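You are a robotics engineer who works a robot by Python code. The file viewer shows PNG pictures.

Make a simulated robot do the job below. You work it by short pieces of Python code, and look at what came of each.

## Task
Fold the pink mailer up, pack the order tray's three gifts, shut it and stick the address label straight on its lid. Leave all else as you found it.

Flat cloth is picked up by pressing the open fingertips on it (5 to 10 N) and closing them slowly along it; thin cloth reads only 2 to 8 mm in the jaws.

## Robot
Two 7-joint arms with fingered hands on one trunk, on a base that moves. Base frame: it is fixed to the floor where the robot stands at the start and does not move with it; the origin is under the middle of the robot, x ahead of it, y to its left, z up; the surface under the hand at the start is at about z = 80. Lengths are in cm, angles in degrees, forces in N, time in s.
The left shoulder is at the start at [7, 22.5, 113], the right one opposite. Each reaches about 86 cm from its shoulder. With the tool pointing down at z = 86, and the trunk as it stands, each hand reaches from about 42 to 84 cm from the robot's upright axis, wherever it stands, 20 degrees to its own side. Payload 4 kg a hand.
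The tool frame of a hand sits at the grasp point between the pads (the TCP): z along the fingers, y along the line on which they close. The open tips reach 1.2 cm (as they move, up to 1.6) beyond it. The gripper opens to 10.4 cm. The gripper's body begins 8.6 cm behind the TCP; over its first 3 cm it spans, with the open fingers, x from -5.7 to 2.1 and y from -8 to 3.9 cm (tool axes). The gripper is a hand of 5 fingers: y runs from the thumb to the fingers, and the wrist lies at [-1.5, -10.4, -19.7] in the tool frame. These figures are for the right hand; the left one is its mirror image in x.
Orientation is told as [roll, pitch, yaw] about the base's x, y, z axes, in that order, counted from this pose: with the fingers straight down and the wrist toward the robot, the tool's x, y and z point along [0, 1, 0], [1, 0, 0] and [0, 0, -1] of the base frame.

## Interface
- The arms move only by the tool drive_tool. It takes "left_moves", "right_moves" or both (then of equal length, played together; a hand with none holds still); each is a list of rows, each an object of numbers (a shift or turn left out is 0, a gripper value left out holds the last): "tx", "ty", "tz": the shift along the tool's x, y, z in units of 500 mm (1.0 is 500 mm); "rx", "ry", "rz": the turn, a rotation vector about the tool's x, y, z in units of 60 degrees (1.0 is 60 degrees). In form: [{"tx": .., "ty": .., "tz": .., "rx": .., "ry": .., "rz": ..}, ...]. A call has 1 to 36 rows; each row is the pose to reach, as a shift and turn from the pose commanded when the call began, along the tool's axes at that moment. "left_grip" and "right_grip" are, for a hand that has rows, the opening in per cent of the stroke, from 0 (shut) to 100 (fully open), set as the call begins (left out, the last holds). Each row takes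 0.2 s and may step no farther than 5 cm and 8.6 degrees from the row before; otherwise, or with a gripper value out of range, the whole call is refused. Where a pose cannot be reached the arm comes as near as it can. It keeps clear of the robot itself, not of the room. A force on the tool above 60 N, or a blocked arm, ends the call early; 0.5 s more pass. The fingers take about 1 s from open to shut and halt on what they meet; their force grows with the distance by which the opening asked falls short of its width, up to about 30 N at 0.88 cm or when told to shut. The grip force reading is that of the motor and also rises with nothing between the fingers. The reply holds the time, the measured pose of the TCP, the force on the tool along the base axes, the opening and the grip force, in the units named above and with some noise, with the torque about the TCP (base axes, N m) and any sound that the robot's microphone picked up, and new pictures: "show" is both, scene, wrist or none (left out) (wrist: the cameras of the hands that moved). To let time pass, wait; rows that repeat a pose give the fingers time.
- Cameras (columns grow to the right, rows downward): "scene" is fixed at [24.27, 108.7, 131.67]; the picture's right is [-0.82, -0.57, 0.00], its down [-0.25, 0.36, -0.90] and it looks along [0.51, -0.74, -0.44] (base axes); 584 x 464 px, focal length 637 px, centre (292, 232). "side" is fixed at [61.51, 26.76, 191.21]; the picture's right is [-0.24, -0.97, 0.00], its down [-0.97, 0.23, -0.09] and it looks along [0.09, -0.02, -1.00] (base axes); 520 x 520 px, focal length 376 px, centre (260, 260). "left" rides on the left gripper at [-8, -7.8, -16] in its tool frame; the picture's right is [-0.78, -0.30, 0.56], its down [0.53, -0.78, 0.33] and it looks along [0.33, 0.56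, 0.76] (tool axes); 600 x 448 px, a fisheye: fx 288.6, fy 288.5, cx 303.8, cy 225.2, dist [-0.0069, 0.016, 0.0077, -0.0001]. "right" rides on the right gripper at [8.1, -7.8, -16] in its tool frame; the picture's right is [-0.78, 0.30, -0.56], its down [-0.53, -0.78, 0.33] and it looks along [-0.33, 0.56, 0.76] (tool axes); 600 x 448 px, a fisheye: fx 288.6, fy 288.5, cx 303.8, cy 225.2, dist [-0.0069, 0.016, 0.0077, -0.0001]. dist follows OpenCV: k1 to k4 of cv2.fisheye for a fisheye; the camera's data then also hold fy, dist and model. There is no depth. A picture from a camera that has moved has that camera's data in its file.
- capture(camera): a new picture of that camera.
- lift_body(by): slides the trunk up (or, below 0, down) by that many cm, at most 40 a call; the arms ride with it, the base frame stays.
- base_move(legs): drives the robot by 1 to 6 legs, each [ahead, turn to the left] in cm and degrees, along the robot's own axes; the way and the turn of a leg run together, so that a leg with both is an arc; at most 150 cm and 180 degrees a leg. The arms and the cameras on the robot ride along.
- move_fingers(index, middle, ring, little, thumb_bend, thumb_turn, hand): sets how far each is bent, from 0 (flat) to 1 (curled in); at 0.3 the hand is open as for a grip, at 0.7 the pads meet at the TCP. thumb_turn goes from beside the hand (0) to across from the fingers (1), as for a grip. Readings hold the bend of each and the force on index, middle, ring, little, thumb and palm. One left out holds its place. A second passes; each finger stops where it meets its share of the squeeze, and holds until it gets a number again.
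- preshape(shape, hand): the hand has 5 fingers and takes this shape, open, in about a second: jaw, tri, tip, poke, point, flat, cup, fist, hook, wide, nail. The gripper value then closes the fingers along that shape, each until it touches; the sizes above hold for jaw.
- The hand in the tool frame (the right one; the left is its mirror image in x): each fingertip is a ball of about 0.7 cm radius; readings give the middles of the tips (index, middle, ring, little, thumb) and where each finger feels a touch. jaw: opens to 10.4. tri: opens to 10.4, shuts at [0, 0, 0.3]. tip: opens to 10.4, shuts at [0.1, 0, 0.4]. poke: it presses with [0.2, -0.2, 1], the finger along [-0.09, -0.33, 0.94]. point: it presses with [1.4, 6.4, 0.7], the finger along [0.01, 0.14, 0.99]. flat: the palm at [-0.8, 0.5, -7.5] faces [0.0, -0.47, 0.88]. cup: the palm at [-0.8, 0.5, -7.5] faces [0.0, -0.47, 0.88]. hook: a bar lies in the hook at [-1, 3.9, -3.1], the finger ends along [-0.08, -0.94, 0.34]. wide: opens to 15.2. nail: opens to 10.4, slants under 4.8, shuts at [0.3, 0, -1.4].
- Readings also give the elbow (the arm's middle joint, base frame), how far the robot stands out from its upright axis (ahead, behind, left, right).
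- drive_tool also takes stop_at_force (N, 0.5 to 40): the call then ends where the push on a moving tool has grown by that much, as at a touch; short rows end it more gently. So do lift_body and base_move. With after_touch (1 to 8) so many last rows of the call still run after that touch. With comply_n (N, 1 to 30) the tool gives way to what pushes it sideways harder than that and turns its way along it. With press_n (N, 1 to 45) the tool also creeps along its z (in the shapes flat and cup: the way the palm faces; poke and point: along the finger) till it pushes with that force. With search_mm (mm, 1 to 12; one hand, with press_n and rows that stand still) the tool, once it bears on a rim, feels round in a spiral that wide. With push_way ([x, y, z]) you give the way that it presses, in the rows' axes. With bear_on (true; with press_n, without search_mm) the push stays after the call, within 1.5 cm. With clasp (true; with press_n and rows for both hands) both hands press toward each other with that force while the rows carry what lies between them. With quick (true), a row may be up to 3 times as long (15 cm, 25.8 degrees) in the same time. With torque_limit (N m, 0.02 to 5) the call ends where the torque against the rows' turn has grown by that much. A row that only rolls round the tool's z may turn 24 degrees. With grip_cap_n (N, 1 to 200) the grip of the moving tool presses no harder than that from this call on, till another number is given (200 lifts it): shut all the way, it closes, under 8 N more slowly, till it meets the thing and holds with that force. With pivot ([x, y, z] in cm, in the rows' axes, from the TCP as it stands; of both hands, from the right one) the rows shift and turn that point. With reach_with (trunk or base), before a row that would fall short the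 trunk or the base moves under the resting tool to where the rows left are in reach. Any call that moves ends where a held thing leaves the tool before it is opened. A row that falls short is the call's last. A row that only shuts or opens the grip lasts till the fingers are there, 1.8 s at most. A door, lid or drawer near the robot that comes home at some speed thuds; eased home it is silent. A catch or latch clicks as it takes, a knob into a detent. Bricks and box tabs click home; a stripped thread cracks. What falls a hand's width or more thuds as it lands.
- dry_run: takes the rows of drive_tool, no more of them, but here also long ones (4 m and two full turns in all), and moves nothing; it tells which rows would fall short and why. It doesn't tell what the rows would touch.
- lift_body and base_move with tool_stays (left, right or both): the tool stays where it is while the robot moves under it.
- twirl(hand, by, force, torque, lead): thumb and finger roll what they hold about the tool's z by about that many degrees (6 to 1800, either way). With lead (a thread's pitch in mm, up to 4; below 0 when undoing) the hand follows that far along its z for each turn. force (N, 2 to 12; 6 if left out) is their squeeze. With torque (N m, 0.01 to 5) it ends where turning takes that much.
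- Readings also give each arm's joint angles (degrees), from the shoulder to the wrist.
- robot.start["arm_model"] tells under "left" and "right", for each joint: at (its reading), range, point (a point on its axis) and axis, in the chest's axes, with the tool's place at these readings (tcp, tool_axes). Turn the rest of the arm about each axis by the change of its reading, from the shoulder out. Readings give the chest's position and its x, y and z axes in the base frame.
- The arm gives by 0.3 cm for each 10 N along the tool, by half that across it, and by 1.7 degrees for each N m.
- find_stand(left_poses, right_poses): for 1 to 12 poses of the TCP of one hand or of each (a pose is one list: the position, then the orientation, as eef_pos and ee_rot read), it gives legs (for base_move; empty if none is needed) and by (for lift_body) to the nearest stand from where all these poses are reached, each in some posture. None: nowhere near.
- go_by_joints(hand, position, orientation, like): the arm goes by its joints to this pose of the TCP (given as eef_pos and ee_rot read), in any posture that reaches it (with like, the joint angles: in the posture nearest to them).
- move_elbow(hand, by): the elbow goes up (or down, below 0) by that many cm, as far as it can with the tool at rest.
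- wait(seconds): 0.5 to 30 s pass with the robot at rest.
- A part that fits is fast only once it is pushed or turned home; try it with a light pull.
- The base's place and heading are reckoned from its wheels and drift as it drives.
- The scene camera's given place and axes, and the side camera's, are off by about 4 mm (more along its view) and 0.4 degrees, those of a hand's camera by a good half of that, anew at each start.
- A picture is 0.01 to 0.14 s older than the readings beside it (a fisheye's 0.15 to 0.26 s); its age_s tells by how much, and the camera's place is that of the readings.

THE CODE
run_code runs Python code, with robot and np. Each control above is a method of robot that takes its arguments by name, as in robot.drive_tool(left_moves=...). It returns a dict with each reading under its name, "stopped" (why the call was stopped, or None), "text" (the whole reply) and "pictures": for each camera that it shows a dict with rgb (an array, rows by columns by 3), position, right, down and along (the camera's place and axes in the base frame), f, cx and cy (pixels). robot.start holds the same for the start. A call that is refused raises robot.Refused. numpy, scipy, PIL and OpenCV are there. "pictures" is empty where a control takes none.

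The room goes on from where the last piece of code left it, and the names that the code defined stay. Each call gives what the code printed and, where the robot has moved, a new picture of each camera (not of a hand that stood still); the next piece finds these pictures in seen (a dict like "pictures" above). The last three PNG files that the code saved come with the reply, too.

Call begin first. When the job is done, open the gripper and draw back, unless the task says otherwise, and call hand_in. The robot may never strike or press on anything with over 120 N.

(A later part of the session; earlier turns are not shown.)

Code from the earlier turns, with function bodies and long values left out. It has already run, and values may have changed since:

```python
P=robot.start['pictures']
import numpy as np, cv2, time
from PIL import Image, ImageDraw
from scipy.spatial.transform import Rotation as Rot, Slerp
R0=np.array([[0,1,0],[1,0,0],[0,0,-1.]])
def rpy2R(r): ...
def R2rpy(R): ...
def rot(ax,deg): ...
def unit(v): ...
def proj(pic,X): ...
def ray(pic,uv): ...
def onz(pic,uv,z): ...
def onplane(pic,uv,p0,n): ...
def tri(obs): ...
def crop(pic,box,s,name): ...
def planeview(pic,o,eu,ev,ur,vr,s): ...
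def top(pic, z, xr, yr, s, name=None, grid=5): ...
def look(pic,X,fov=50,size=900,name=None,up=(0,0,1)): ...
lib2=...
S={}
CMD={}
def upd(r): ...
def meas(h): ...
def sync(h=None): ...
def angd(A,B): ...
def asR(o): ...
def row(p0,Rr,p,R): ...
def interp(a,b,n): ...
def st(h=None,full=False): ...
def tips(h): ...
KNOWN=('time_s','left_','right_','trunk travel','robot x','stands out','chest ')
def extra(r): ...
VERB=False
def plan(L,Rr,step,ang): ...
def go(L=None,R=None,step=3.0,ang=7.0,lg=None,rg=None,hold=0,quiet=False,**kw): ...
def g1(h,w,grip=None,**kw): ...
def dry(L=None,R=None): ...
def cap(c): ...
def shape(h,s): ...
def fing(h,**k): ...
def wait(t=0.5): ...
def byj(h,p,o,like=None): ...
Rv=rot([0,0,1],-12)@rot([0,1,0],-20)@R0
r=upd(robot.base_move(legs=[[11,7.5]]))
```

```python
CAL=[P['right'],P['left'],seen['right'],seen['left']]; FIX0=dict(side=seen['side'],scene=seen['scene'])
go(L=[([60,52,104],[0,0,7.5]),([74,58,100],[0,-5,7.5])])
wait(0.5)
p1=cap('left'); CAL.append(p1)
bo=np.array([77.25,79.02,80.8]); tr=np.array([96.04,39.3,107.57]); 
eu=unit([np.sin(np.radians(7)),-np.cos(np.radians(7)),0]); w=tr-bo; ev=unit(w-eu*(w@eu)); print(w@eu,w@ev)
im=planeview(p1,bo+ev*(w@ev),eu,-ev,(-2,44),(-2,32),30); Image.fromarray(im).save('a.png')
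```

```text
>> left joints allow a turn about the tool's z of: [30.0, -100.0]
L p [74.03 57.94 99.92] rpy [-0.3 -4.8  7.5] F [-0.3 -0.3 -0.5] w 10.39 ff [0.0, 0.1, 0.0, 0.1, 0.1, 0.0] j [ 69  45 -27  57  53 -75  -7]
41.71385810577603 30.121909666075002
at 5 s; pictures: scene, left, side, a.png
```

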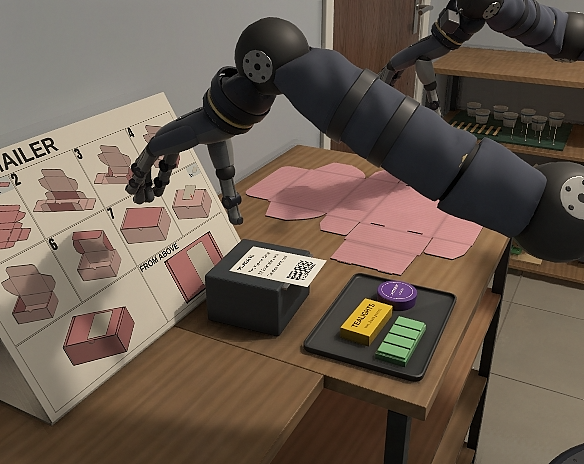

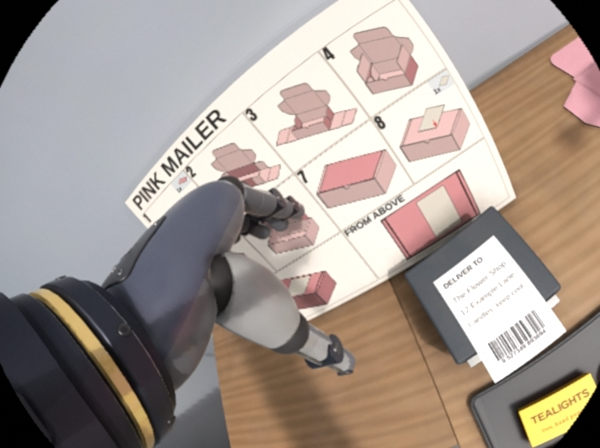

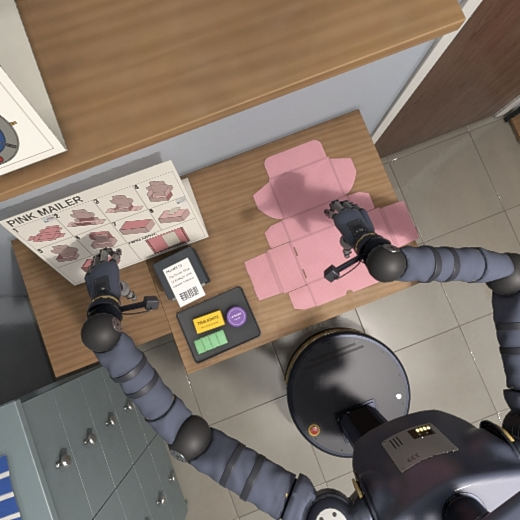

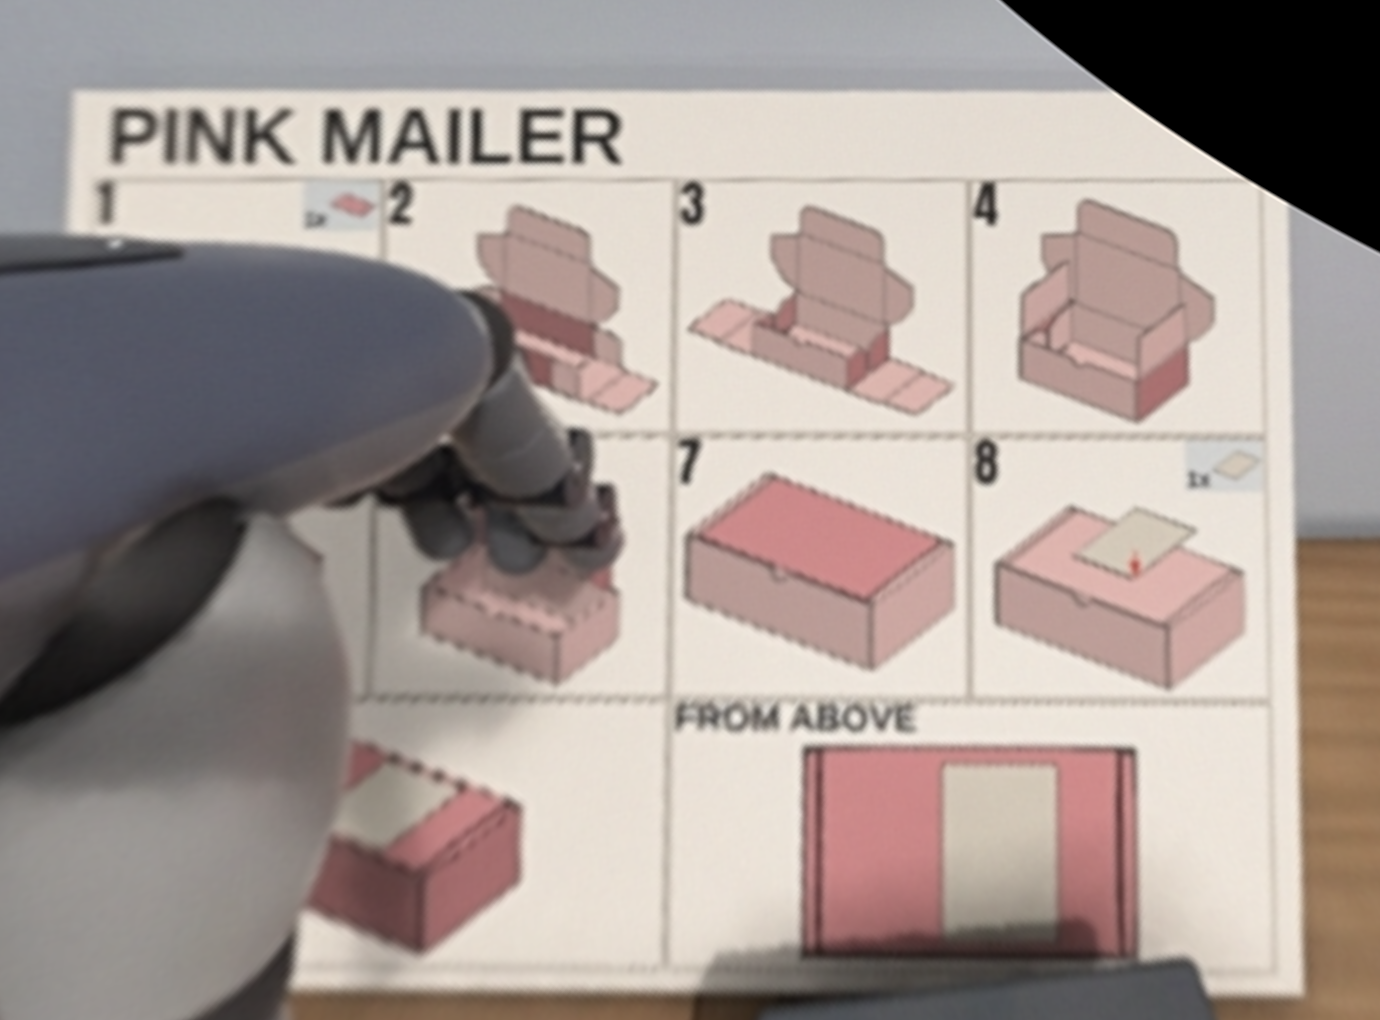

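```python
lib3=r'''
from scipy.optimize import least_squares
AM=robot.start['arm_model']
def chest(): return np.array(S['chest position'],float), np.array(S['chest axes'],float).T
def fk(h,q,pts=False):
    m=AM[h]; R=np.eye(3); t=np.zeros(3); J=[]
    for i in range(7):
        a=np.array(m['axis'][i]); p=np.array(m['point'][i]); J.append(R@p+t)
        Ri=Rot.from_rotvec(a/np.linalg.norm(a)*np.radians(q[i]-m['at'][i])).as_matrix()
        t=R@(p-Ri@p)+t; R=R@Ri
    c,C=chest(); P_=C@(R@np.array(m['tcp'])+t)+c; R_=C@R@np.array(m['tool_axes']).T
    if pts: return P_,R_,np.array(J)@C.T+c
    return P_,R_
def ik(h,p,R,q0=None,marg=3):
    R=asR(R); rg=np.array(AM[h]['range']); lo=rg[:,0]+marg; hi=rg[:,1]-marg
    q0=np.clip(np.array(S[h+'_joint angles'] if q0 is None else q0,float),lo+0.01,hi-0.01)
    def f(q):
        a,B=fk(h,q); return np.r_[a-p,np.degrees(Rot.from_matrix(B.T@R).as_rotvec())*0.5,(q-q0)*0.002]
    s=least_squares(f,q0,bounds=(lo,hi)); e=f(s.x)
    return s.x,np.linalg.norm(e[:3]),np.linalg.norm(e[3:6])*2
'''
open('lib3.py','w').write(lib3); exec(lib3)
for h in ('left','right'):
    a,B=fk(h,S[h+'_joint angles']); print(a-meas(h)[0],angd(B,meas(h)[1]))
pH=np.array([60,60,104.]); v=unit(pH+[0,0,7]-P['scene']['position'])
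x=-v; y=unit(np.cross([0,0,-1],x)); z=np.cross(x,y); RH=np.stack([x,y,z],1); print(R2rpy(RH), ik('left',pH,RH))
dry(L=(pH,RH))
```

```text
[-0.09 -0.06  0.09] 0.14852836613907336
[-0.05 -0.07 -0.07] 0.0819431585009993
[18.89  0.   36.27] (array([  63.64,   57.27,  -31.51,   88.92,   32.6 , -104.42,   24.06]), np.float64(0.0006383482953584251), np.float64(0.0009904661920807295))
every row is in reach
left fingertips at the last pose, as now bent (base frame): [[65.0, 63.1, 103.5], [64.1, 64.5, 104.0], [63.3, 65.7, 104.9], [62.6, 66.2, 107.2], [55.2, 56.6, 103.8]]
at 5 s; pictures: scene, side
```

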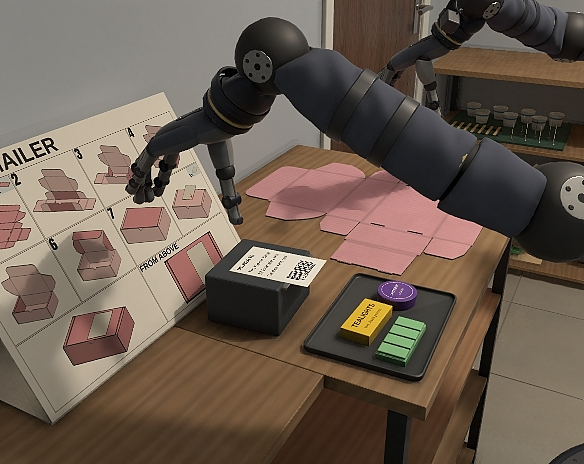

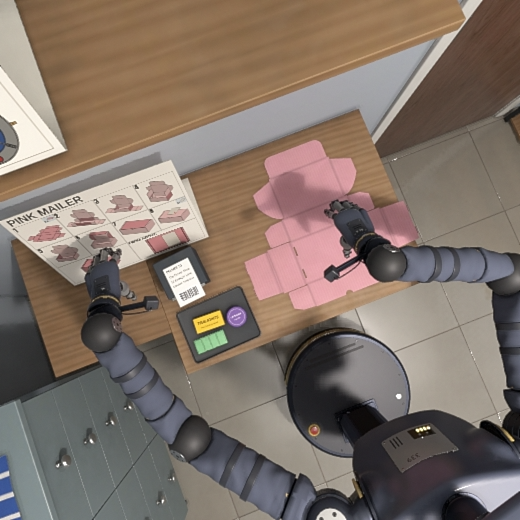

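```python
pH=np.array([60,60,101.])
go(L=[([66,58,103],[0,0,15]),(pH,RH)])
def toolview(pic,h,s=20,x0=0):
    p,R=meas(h)
    im=planeview(pic,p+R[:,0]*x0,-R[:,1],R[:,2],(-13,13),(-20,4),s).copy()
    ov=im.copy()
    for y in range(-12,13,2): cv2.line(ov,(int((13-y)*s),0),(int((13-y)*s),im.shape[0]),(0,255,255),1)
    for z in range(-20,5,2): cv2.line(ov,(0,int((z+20)*s)),(im.shape[1],int((z+20)*s)),(0,255,255),1)
    im=cv2.addWeighted(im,0.85,ov,0.15,0)
    im=np.clip((im/255.)**0.6*255,0,255).astype(np.uint8)
    for y in range(-12,13,4): cv2.putText(im,str(y),(int((13-y)*s),12),0,0.4,(255,255,0),1)
    for z in range(-16,5,4): cv2.putText(im,str(z),(0,int((z+20)*s)),0,0.4,(255,255,0),1)
    for t in S[h+'_fingertips']:
        X=p+R@np.array(t); uv=proj(pic,X)[0]; Y=onplane(pic,uv,p+R[:,0]*x0,R[:,0]); q=R.T@(Y-p)
        cv2.circle(im,(int((13-q[1])*s),int((q[2]+20)*s)),3,(255,0,0),-1)
    return im
ims=[]; SH={}
def snap(nm):
    wait(0.5); pic=cap('scene'); im=toolview(pic,'left'); cv2.putText(im,nm,(40,40),0,0.8,(255,255,255),2); ims.append(im)
    SH[nm]=dict(tips=S['left_fingertips'],bend=S['left_bend'],pic=pic,pose=meas('left'),lp=cap('left')); print(nm,S['left_fingertips'],S['left_bend'],S['left_gripper_width'])
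snap('jaw')
go(L=(None,None),lg=0,quiet=True); snap('jaw shut')
for s_ in ['poke','point','flat','hook','wide','nail']:
    shape('left',s_); snap(s_)
go(L=(None,None),lg=25,quiet=True); snap('nail 25')
go(L=(None,None),lg=0,quiet=True); snap('nail 0')
shape('left','tip'); go(L=(None,None),lg=0,quiet=True); snap('tip 0')
shape('left','fist'); snap('fist')
Image.fromarray(np.vstack([np.hstack(ims[0:3]),np.hstack(ims[3:6])])).save('a.png')
Image.fromarray(np.vstack([np.hstack(ims[6:9]),np.hstack(ims[9:12])])).save('b.png')
```

```text
>> left joints allow a turn about the tool's z of: [110.0, -40.0]
L p [ 59.98  60.05 100.98] rpy [18.8 -0.3 36.4] F [ 0.5  0.5 -0.5] w 10.39 ff [0.0, 0.1, 0.0, 0.1, 0.0, 0.1] j [  59   59  -33   91   34 -101   28]
jaw [[-0.65, 5.82, 0.36], [1.12, 5.92, 0.47], [2.71, 5.98, 0.01], [4.31, 5.67, -1.87], [-0.05, -5.95, 0.18]] [0.3, 0.3, 0.3, 0.3, 0.3, 0.97] 10.39
   >> left joints allow a turn about the tool's z of: [110.0, -40.0]
jaw shut [[-0.61, 0.3, 0.44], [0.73, 0.28, 0.32], [2.64, 0.28, -0.01], [4.31, 0.57, -1.27], [-0.01, 0.16, 0.01]] [0.7, 0.71, 0.71, 0.71, 0.76, 1.0] 0.0
poke [[-0.24, -0.04, 0.33], [0.96, -0.33, -4.64], [2.61, -0.64, -5.52], [3.69, -0.8, -6.12], [-0.63, -0.38, -3.99]] [0.71, 0.93, 0.95, 0.96, 1.0, 0.99] 0.0
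point [[-1.36, 6.31, -0.09], [0.96, -0.72, -5.73], [2.47, -0.95, -6.18], [3.72, -0.96, -6.68], [-1.78, 3.12, -2.72]] [0.29, 1.0, 1.0, 1.0, 0.99, 0.87] 9.59
flat [[-1.2, 9.58, -2.46], [1.05, 10.55, -1.78], [3.34, 9.68, -2.35], [5.37, 7.49, -3.58], [-4.13, 5.58, -4.69]] [0.0, 0.0, 0.0, 0.01, 0.7, 0.0] 0.0
hook [[-0.83, 3.33, -1.56], [1.05, 3.73, -1.12], [2.78, 3.1, -1.65], [4.7, 2.24, -2.9], [-4.92, 4.76, -4.21]] [0.59, 0.53, 0.58, 0.67, 0.77, 0.13] 3.99
wide [[-0.64, 8.13, -1.42], [1.11, 8.21, -1.31], [2.69, 8.36, -1.69], [4.54, 7.72, -3.75], [-0.08, -8.36, -1.42]] [0.14, 0.16, 0.13, 0.0, 0.0, 1.0] 15.12
nail [[-0.01, 5.88, 0.19], [0.96, -0.49, -4.74], [2.5, -0.84, -5.5], [3.55, -0.85, -6.15], [-0.02, -5.88, 0.16]] [0.31, 0.93, 0.95, 0.95, 0.33, 0.97] 9.76
   >> left joints allow a turn about the tool's z of: [110.0, -40.0]
nail 25 [[-0.21, 2.05, -1.43], [0.96, -0.49, -4.74], [2.48, -0.59, -5.53], [3.69, -0.8, -6.17], [-0.21, -2.08, -1.47]] [0.71, 0.93, 0.95, 0.96, 0.5, 1.0] 2.61
   >> left joints allow a turn about the tool's z of: [110.0, -40.0]
nail 0 [[-0.44, 0.27, -1.41], [0.92, -0.35, -5.04], [2.43, -0.67, -5.84], [3.63, -0.86, -6.49], [-0.21, -0.7, -1.55]] [0.77, 0.95, 0.97, 0.98, 0.5, 1.0] 0.0
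   >> left joints allow a turn about the tool's z of: [110.0, -40.0]
tip 0 [[-0.41, -1.56, -0.57], [0.9, -0.19, -5.24], [2.36, -0.71, -6.07], [3.67, -0.66, -6.67], [0.62, 0.87, -0.5]] [0.77, 0.96, 0.98, 1.0, 0.78, 1.0] 0.0
fist [[-0.47, -0.55, -5.72], [1.0, -0.68, -5.78], [2.5, -0.94, -6.16], [3.67, -0.92, -6.68], [-2.02, 1.78, -1.93]] [1.0, 1.0, 1.0, 1.0, 0.85, 0.84] 0.0
at 35 s; pictures: scene, left, side, a.png, b.png
```

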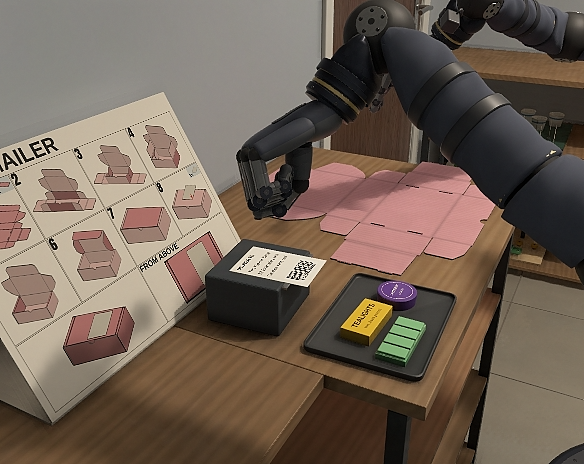

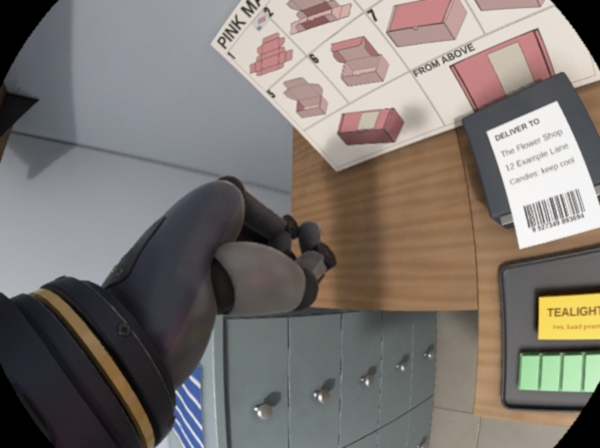

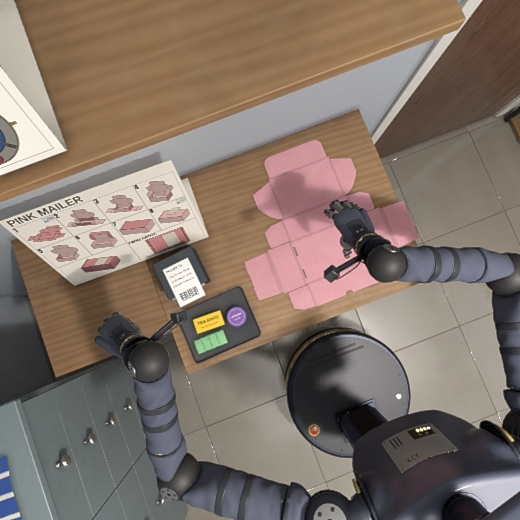

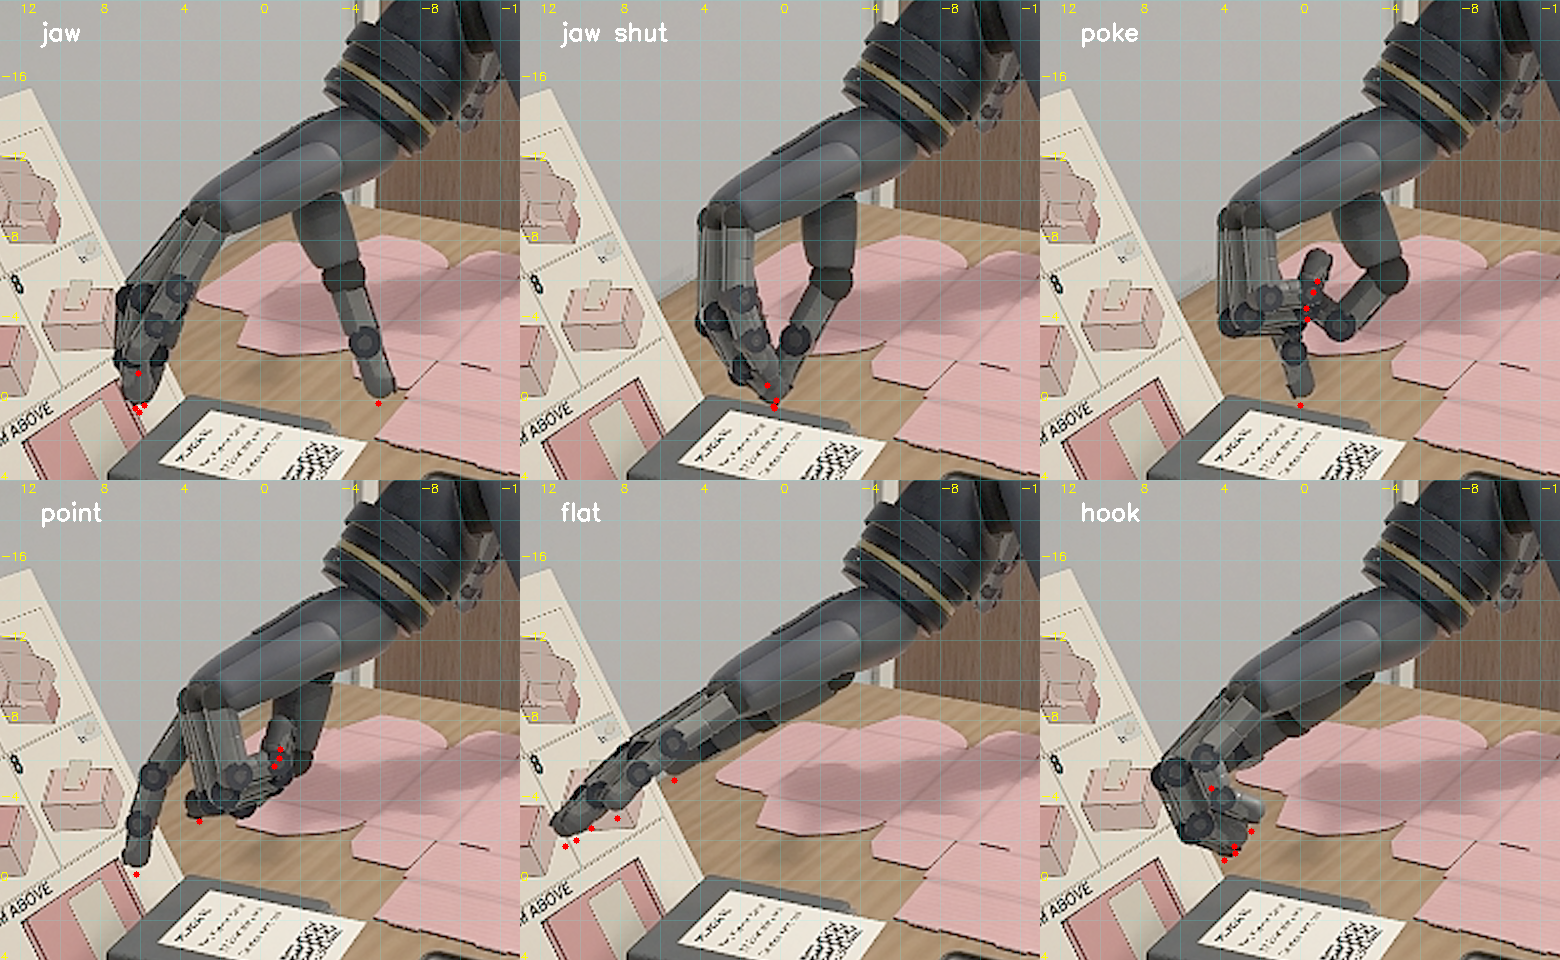

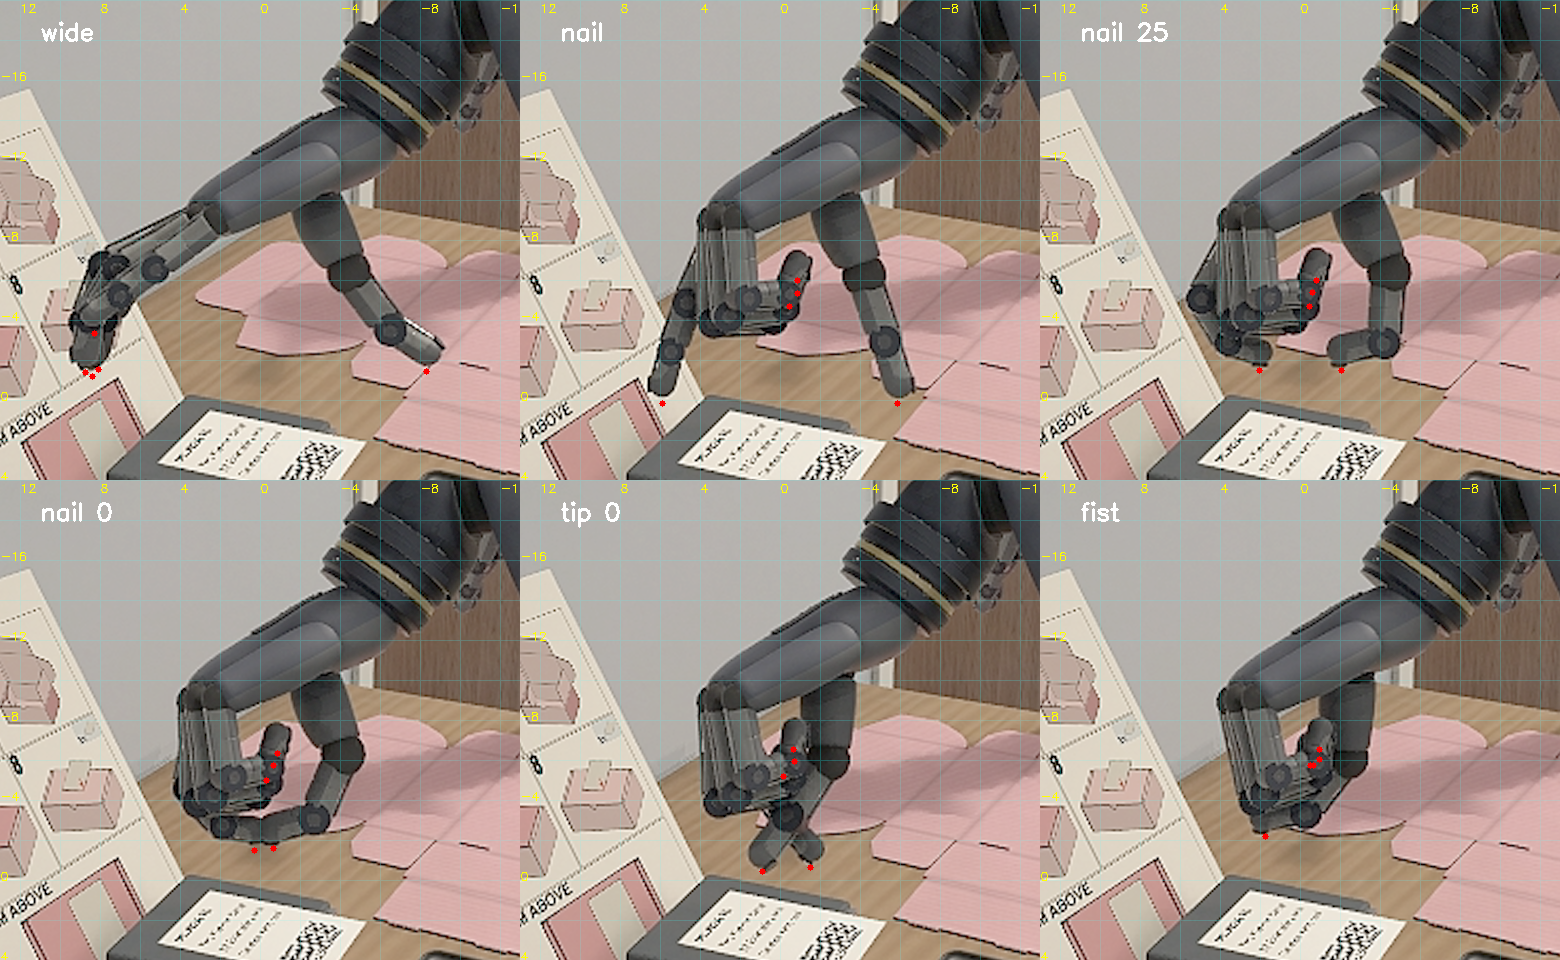

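```python
go(L=([58,45,104],[0,0,7.5]))
shape('right','fist')
CALR=[P['right'],CAL[2]]; CALL=[P['left'],CAL[3]]
for p,o in [([72,-12,98],[-15,10,7.5]),([80,-6,98],[-20,15,30]),([66,-2,96],[-20,25,20]),([68,-20,100],[0,10,45])]:
    q,e,ea=ik('right',np.array(p,float),o); print(q.round(),e,ea)
    if e>0.2: continue
    go(R=(p,o)); wait(0.5); CALR.append(cap('right'))
Image.fromarray(np.vstack([np.hstack([c['rgb'] for c in CALR[2:4]]),np.hstack([c['rgb'] for c in CALR[-2:]])])).save('a.png')
```

```text
>> left joints allow a turn about the tool's z of: [150.0, -160.0]
L p [ 58.07  44.93 104.  ] rpy [ 0.3 -0.1  7.6] F [ 0.   0.  -0.5] w 0.0 ff [0.0, 0.1, 0.1, 0.0, 0.1, 0.1] j [ 52  62 -19 110  63 -96  26]
[ 83.  37. -71.  96.  56. -99.  44.] 0.00017228926514240389 0.0003473828621323936
   >> right joints allow a turn about the tool's z of: [110.0, -120.0]
R p [ 71.97 -11.97  97.91] rpy [-14.9  10.1   7.3] F [ 0.  -1.3  0. ] w 9.61 ff [0.1, 0.0, 0.0, 0.1, 0.0, 0.0] j [  83   37  -70   96   56 -100   44]
[ 87.  22. -73.  69.  57. -88.  12.] 0.0007350153101597179 0.0011414560152518704
   >> right joints allow a turn about the tool's z of: [100.0, -60.0]
R p [80.01 -5.97 97.99] rpy [-19.8  15.2  29.9] F [-0.4 -0.3 -0.2] w 9.61 ff [0.1, 0.0, 0.0, 0.0, 0.1, 0.0] j [ 86  22 -72  69  57 -88  12]
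[  84.   20.  -74.   90.   63. -108.   39.] 0.00045962234673745437 0.0005772023568038944
   >> right joints allow a turn about the tool's z of: [100.0, -100.0]
R p [65.95 -1.99 96.09] rpy [-20.3  24.7  20.1] F [ 0.1 -0.4  0.3] w 9.61 ff [0.1, 0.1, 0.0, 0.0, 0.1, 0.0] j [  89   21  -80   90   68 -105   41]
[ 81.  59. -62.  99.  88. -83.   1.] 0.000512654054376505 0.0013919320601378914
   >> right joints allow a turn about the tool's z of: [180.0, -120.0]
R p [ 67.93 -20.03 100.09] rpy [-0.1  9.9 45. ] F [0.6 0.1 0.3] w 9.61 ff [0.0, 0.0, 0.1, 0.0, 0.0, 0.0] j [ 80  59 -62  99  87 -83   1]
at 46 s; pictures: scene, right, left, side, a.png
```

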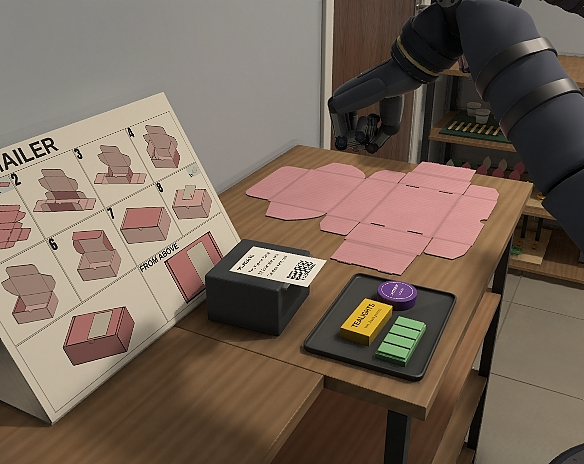

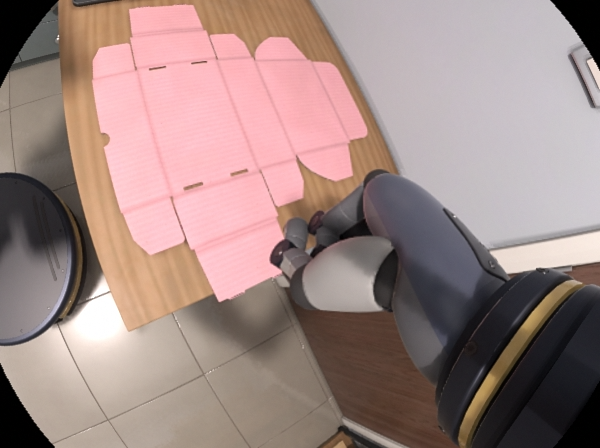

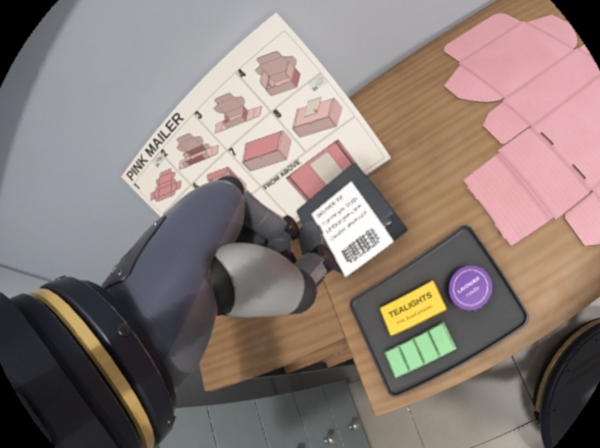

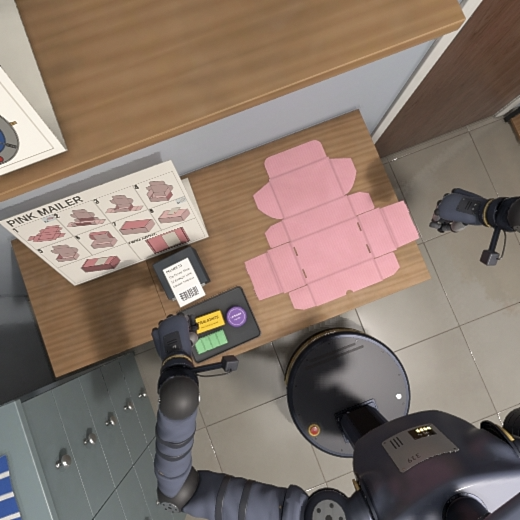

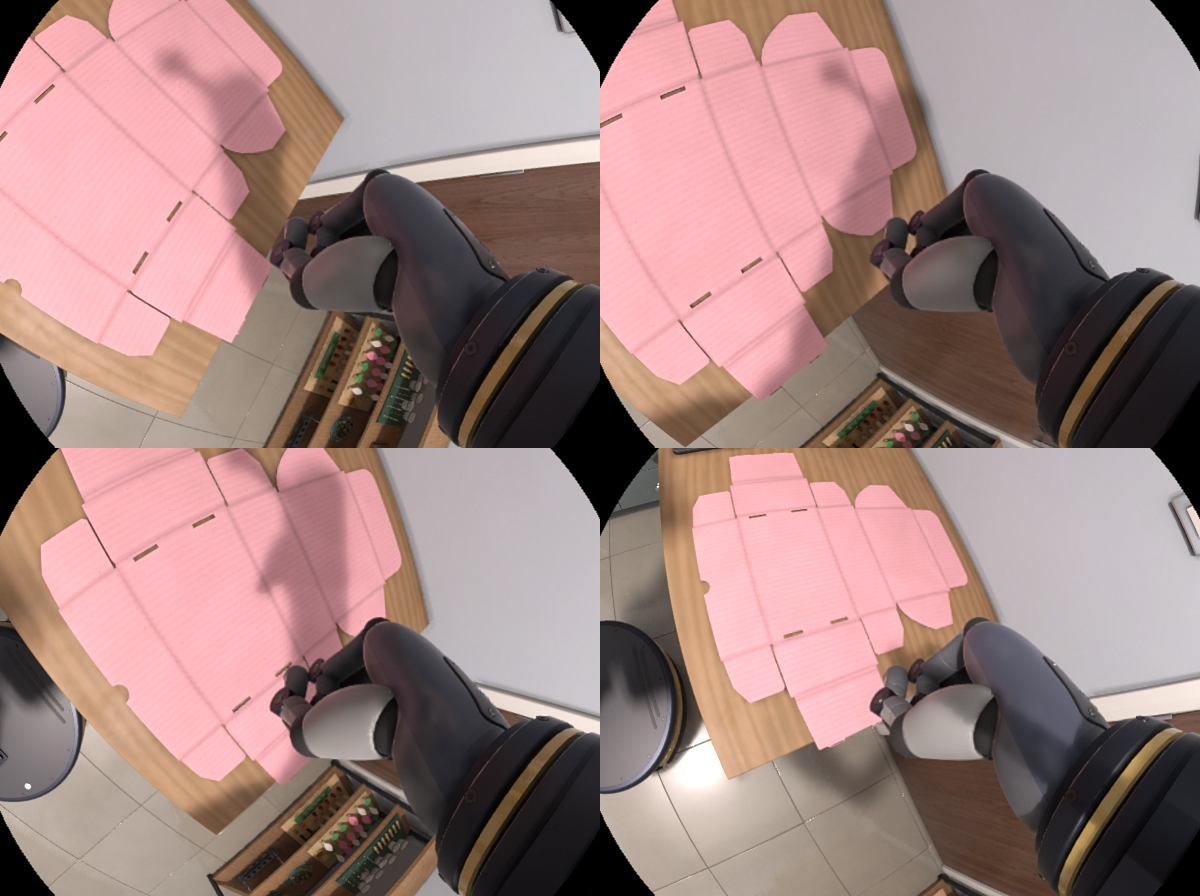

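```python
FIX0=dict(side=seen['side'],scene=seen['scene']); CALL.append(seen['left'])
for p,o in [([66,26,100],[15,10,0]),([76,20,98],[20,15,-20]),([64,12,96],[20,25,-10]),([62,30,100],[0,10,-40])]:
    q,e,ea=ik('left',np.array(p,float),o); print(q.round(),e,ea)
    if e>0.2: continue
    go(L=(p,o)); wait(0.5); CALL.append(cap('left'))
Image.fromarray(np.vstack([np.hstack([c['rgb'] for c in CALL[-4:-2]]),np.hstack([c['rgb'] for c in CALL[-2:]])])).save('a.png')
shape('right','poke')
go(R=([57.5,-17.5,90],[0,0,20]))
VERB=True
go(R=([57.5,-17.5,84],[0,0,20]))
go(R=([57.5,-17.5,80],[0,0,20]),step=0.25,stop_at_force=2.5)
r=wait(1); st('right',True)
```

```text
[  70.   28.  -48.   99.   43. -112.   31.] 0.0004367552604296272 0.0009990849631760367
   >> left joints allow a turn about the tool's z of: [120.0, -120.0]
L p [66.07 26.05 99.82] rpy [15.3  9.8  0.2] F [-0.2  0.   0.6] w 0.0 ff [0.0, 0.0, 0.0, 0.0, 0.1, 0.0] j [  79   33  -61   98   52 -105   37]
[ 83.  16. -66.  68.  52. -91.   9.] 0.0007648341095682437 0.0010819475233351038
   >> left joints allow a turn about the tool's z of: [50.0, -100.0]
L p [75.86 20.1  98.14] rpy [ 19.8  15.1 -19.9] F [ 0.4 -0.2  0.5] w 0.0 ff [0.1, 0.1, 0.0, 0.0, 0.0, 0.1] j [ 83  15 -66  68  52 -91   9]
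[  80.   11.  -68.   85.   56. -112.   35.] 0.0004408505442174883 0.0005284555491898962
   >> left joints allow a turn about the tool's z of: [100.0, -90.0]
L p [63.99 12.1  95.78] rpy [20.2 24.8 -9.8] F [ 0.7  0.  -0.8] w 0.0 ff [0.0, 0.1, 0.0, 0.0, 0.0, 0.0] j [  85   13  -76   86   63 -106   38]
[ 74.  49. -54.  98.  84. -88.  -4.] 0.0005302396234036863 0.0013812453384191028
   >> left joints allow a turn about the tool's z of: [120.0, -190.0]
L p [ 62.18  30.14 100.1 ] rpy [  0.1   9.8 -39.9] F [-0.6  0.5 -0.4] w 0.0 ff [0.1, 0.0, 0.0, 0.0, 0.0, 0.0] j [ 78  51 -60  98  87 -84  -3]
   >> right joints allow a turn about the tool's z of: [110.0, -220.0]
R p [ 57.4  -17.48  90.13] rpy [-0.1 -0.1 20.2] F [ 0.  -0.3 -0.3] w 0.01 ff [0.0, 0.1, 0.1, 0.1, 0.0, 0.0] j [ 62  74 -69 136  52 -67  53]
   >> right joints allow a turn about the tool's z of: [110.0, -220.0]
R p [ 57.26 -17.46  84.06] rpy [-0.1  0.2 20.2] F [ 0.6  0.2 -0.1] w 0.01 ff [0.0, 0.0, 0.0, 0.1, 0.0, 0.1] j [ 54  73 -73 133  41 -61  56]
   >> right joints allow a turn about the tool's z of: [110.0, -220.0] | stopped in row 14 (right hand): the force on the tool changed by as much as was asked; the commanded pose now lies on the row's line, as far along as the tool got | right_touch: [[0.51, 0.23, 1.14], -, -, -, -]
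   !! off right 1.07 0.3
R p [ 57.46 -17.45  81.07] rpy [-0.1  0.2 20.2] F [0.4 0.2 1.7] w 0.01 ff [1.4, 0.1, 0.0, 0.0, 0.1, 0.1] j [ 51  71 -74 131  36 -58  58]
   >> right_touch: [[0.41, 0.62, 1.18], -, -, -, -]
R p [ 57.48 -17.43  81.12] rpy [ 0.   0.1 19.8] F [ 0.8 -0.4  1.8] w 0.01 ff [2.6, 0.0, 0.1, 0.0, 0.0, 0.0] j [ 51  71 -74 131  35 -58  58]
  tips [[57.59, -17.2, 80.74], [57.39, -18.42, 85.85], [57.7, -20.01, 86.69], [57.95, -21.18, 87.36], [57.02, -16.98, 85.28]] bend [0.7, 0.93, 0.95, 0.96, 1.0, 1.0] T [0.06, -0.01, 0.0] elbow [34.4, -49.88, 106.1]
at 63 s; pictures: scene, right, left, side, a.png
```

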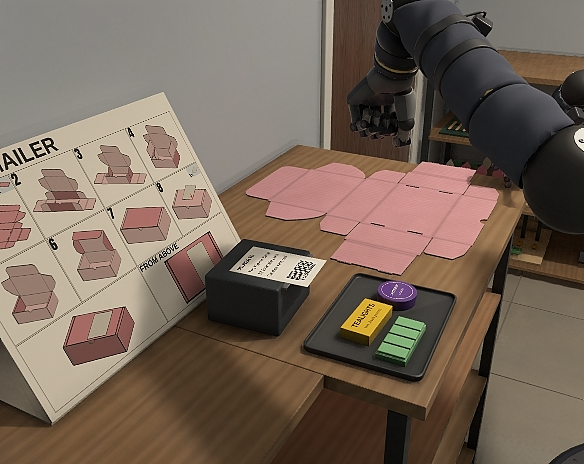

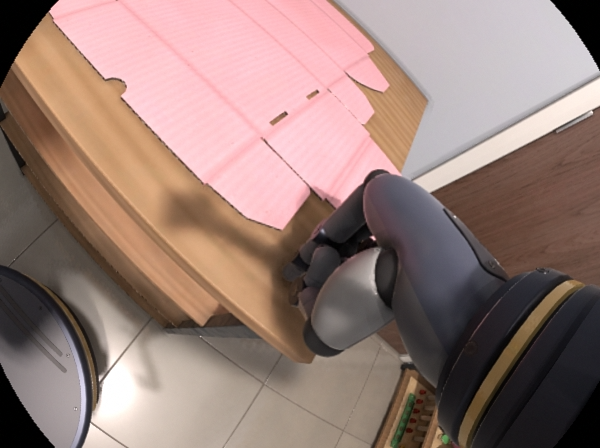

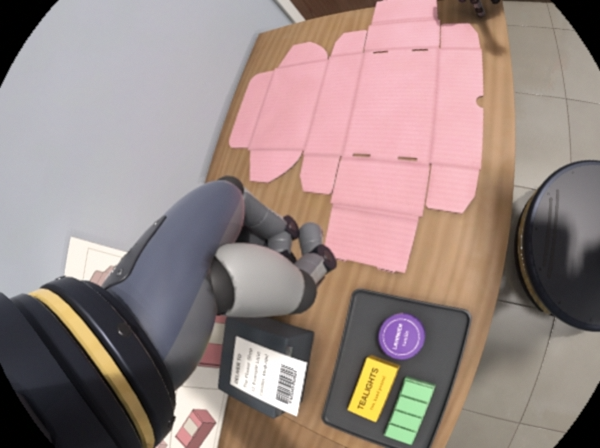

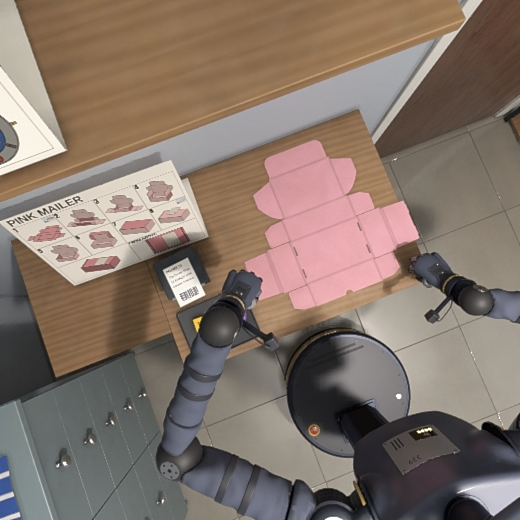

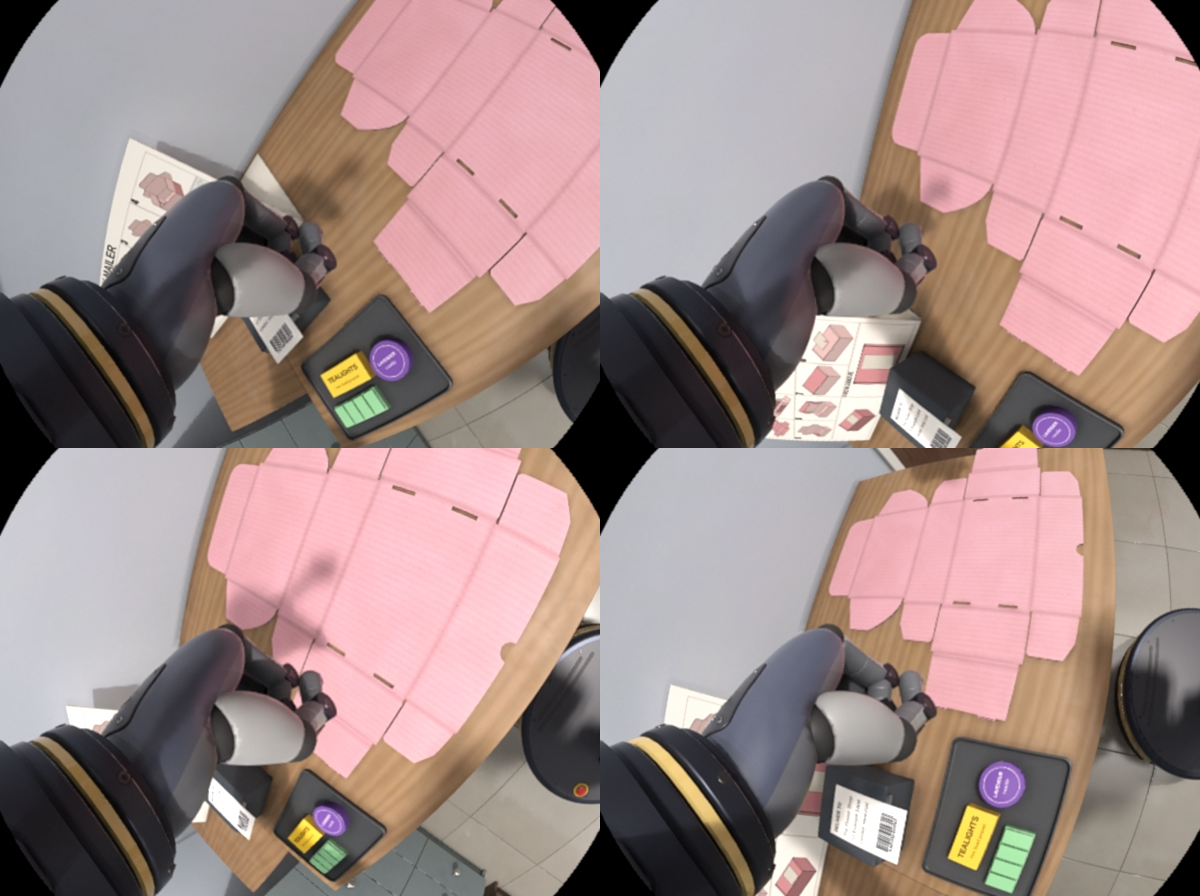

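```python
VERB=False
_extra=extra
def extra(r):
    out=[l for l in r['text'].split('\n') if l.strip() and not l.startswith(KNOWN) and 'joints allow' not in l]
    out+=[l for l in r['text'].split('\n') if l.startswith(('left_touch','right_touch'))]
    if out: print('   >>',' | '.join(out))
plow=cap('right')
go(R=([57.5,-17.5,92],[0,0,20]))
def frame(x,y,a,z=80.0):
    T=np.eye(4); T[:3,:3]=rot([0,0,1],a); T[:3,3]=[x,y,z]; return T
def ap(T,X): return np.array(X,float)@T[:3,:3].T+T[:3,3]
def ftop(pic,T,z,xr,yr,s,name=None,grid=2):
    im=planeview(pic,ap(T,[xr[1],yr[1],z]),-T[:3,1],-T[:3,0],(0,yr[1]-yr[0]),(0,xr[1]-xr[0]),s).copy()
    if grid:
        ov=im.copy(); xs=range(int(np.ceil(xr[0]/grid))*grid,int(xr[1])+1,grid); ys=range(int(np.ceil(yr[0]/grid))*grid,int(yr[1])+1,grid)
        for x in xs: v=int(round((xr[1]-x)*s)); cv2.line(ov,(0,v),(im.shape[1],v),(0,255,255),1)
        for y in ys: u=int(round((yr[1]-y)*s)); cv2.line(ov,(u,0),(u,im.shape[0]),(0,255,255),1)
        im=cv2.addWeighted(im,0.8,ov,0.2,0)
        for x in xs: cv2.putText(im,str(x),(2,int(round((xr[1]-x)*s))-2),0,0.45,(255,255,0),1)
        for y in ys: cv2.putText(im,str(y),(int(round((yr[1]-y)*s))+2,12),0,0.45,(255,255,0),1)
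    if name: Image.fromarray(im).save(name)
    return im
TB=frame(69.3,3.8,7.7)
ftop(CALR[4],TB,0.15,(-16,36),(-28,28),25,'a.png')
ftop(CALL[4],TB,0.15,(-16,36),(-28,28),25,'b.png')
crop(plow,(40,0,400,260),4,'c.png')
```

```text
R p [ 57.37 -17.6   92.25] rpy [-0.1  0.1 19.7] F [ 0.8 -1.4 -0.1] w 0.01 ff [0.0, 0.0, 0.1, 0.1, 0.0, 0.0] j [ 63  74 -64 136  56 -71  52]
at 64 s; pictures: scene, right, side, a.png, b.png, c.png
```

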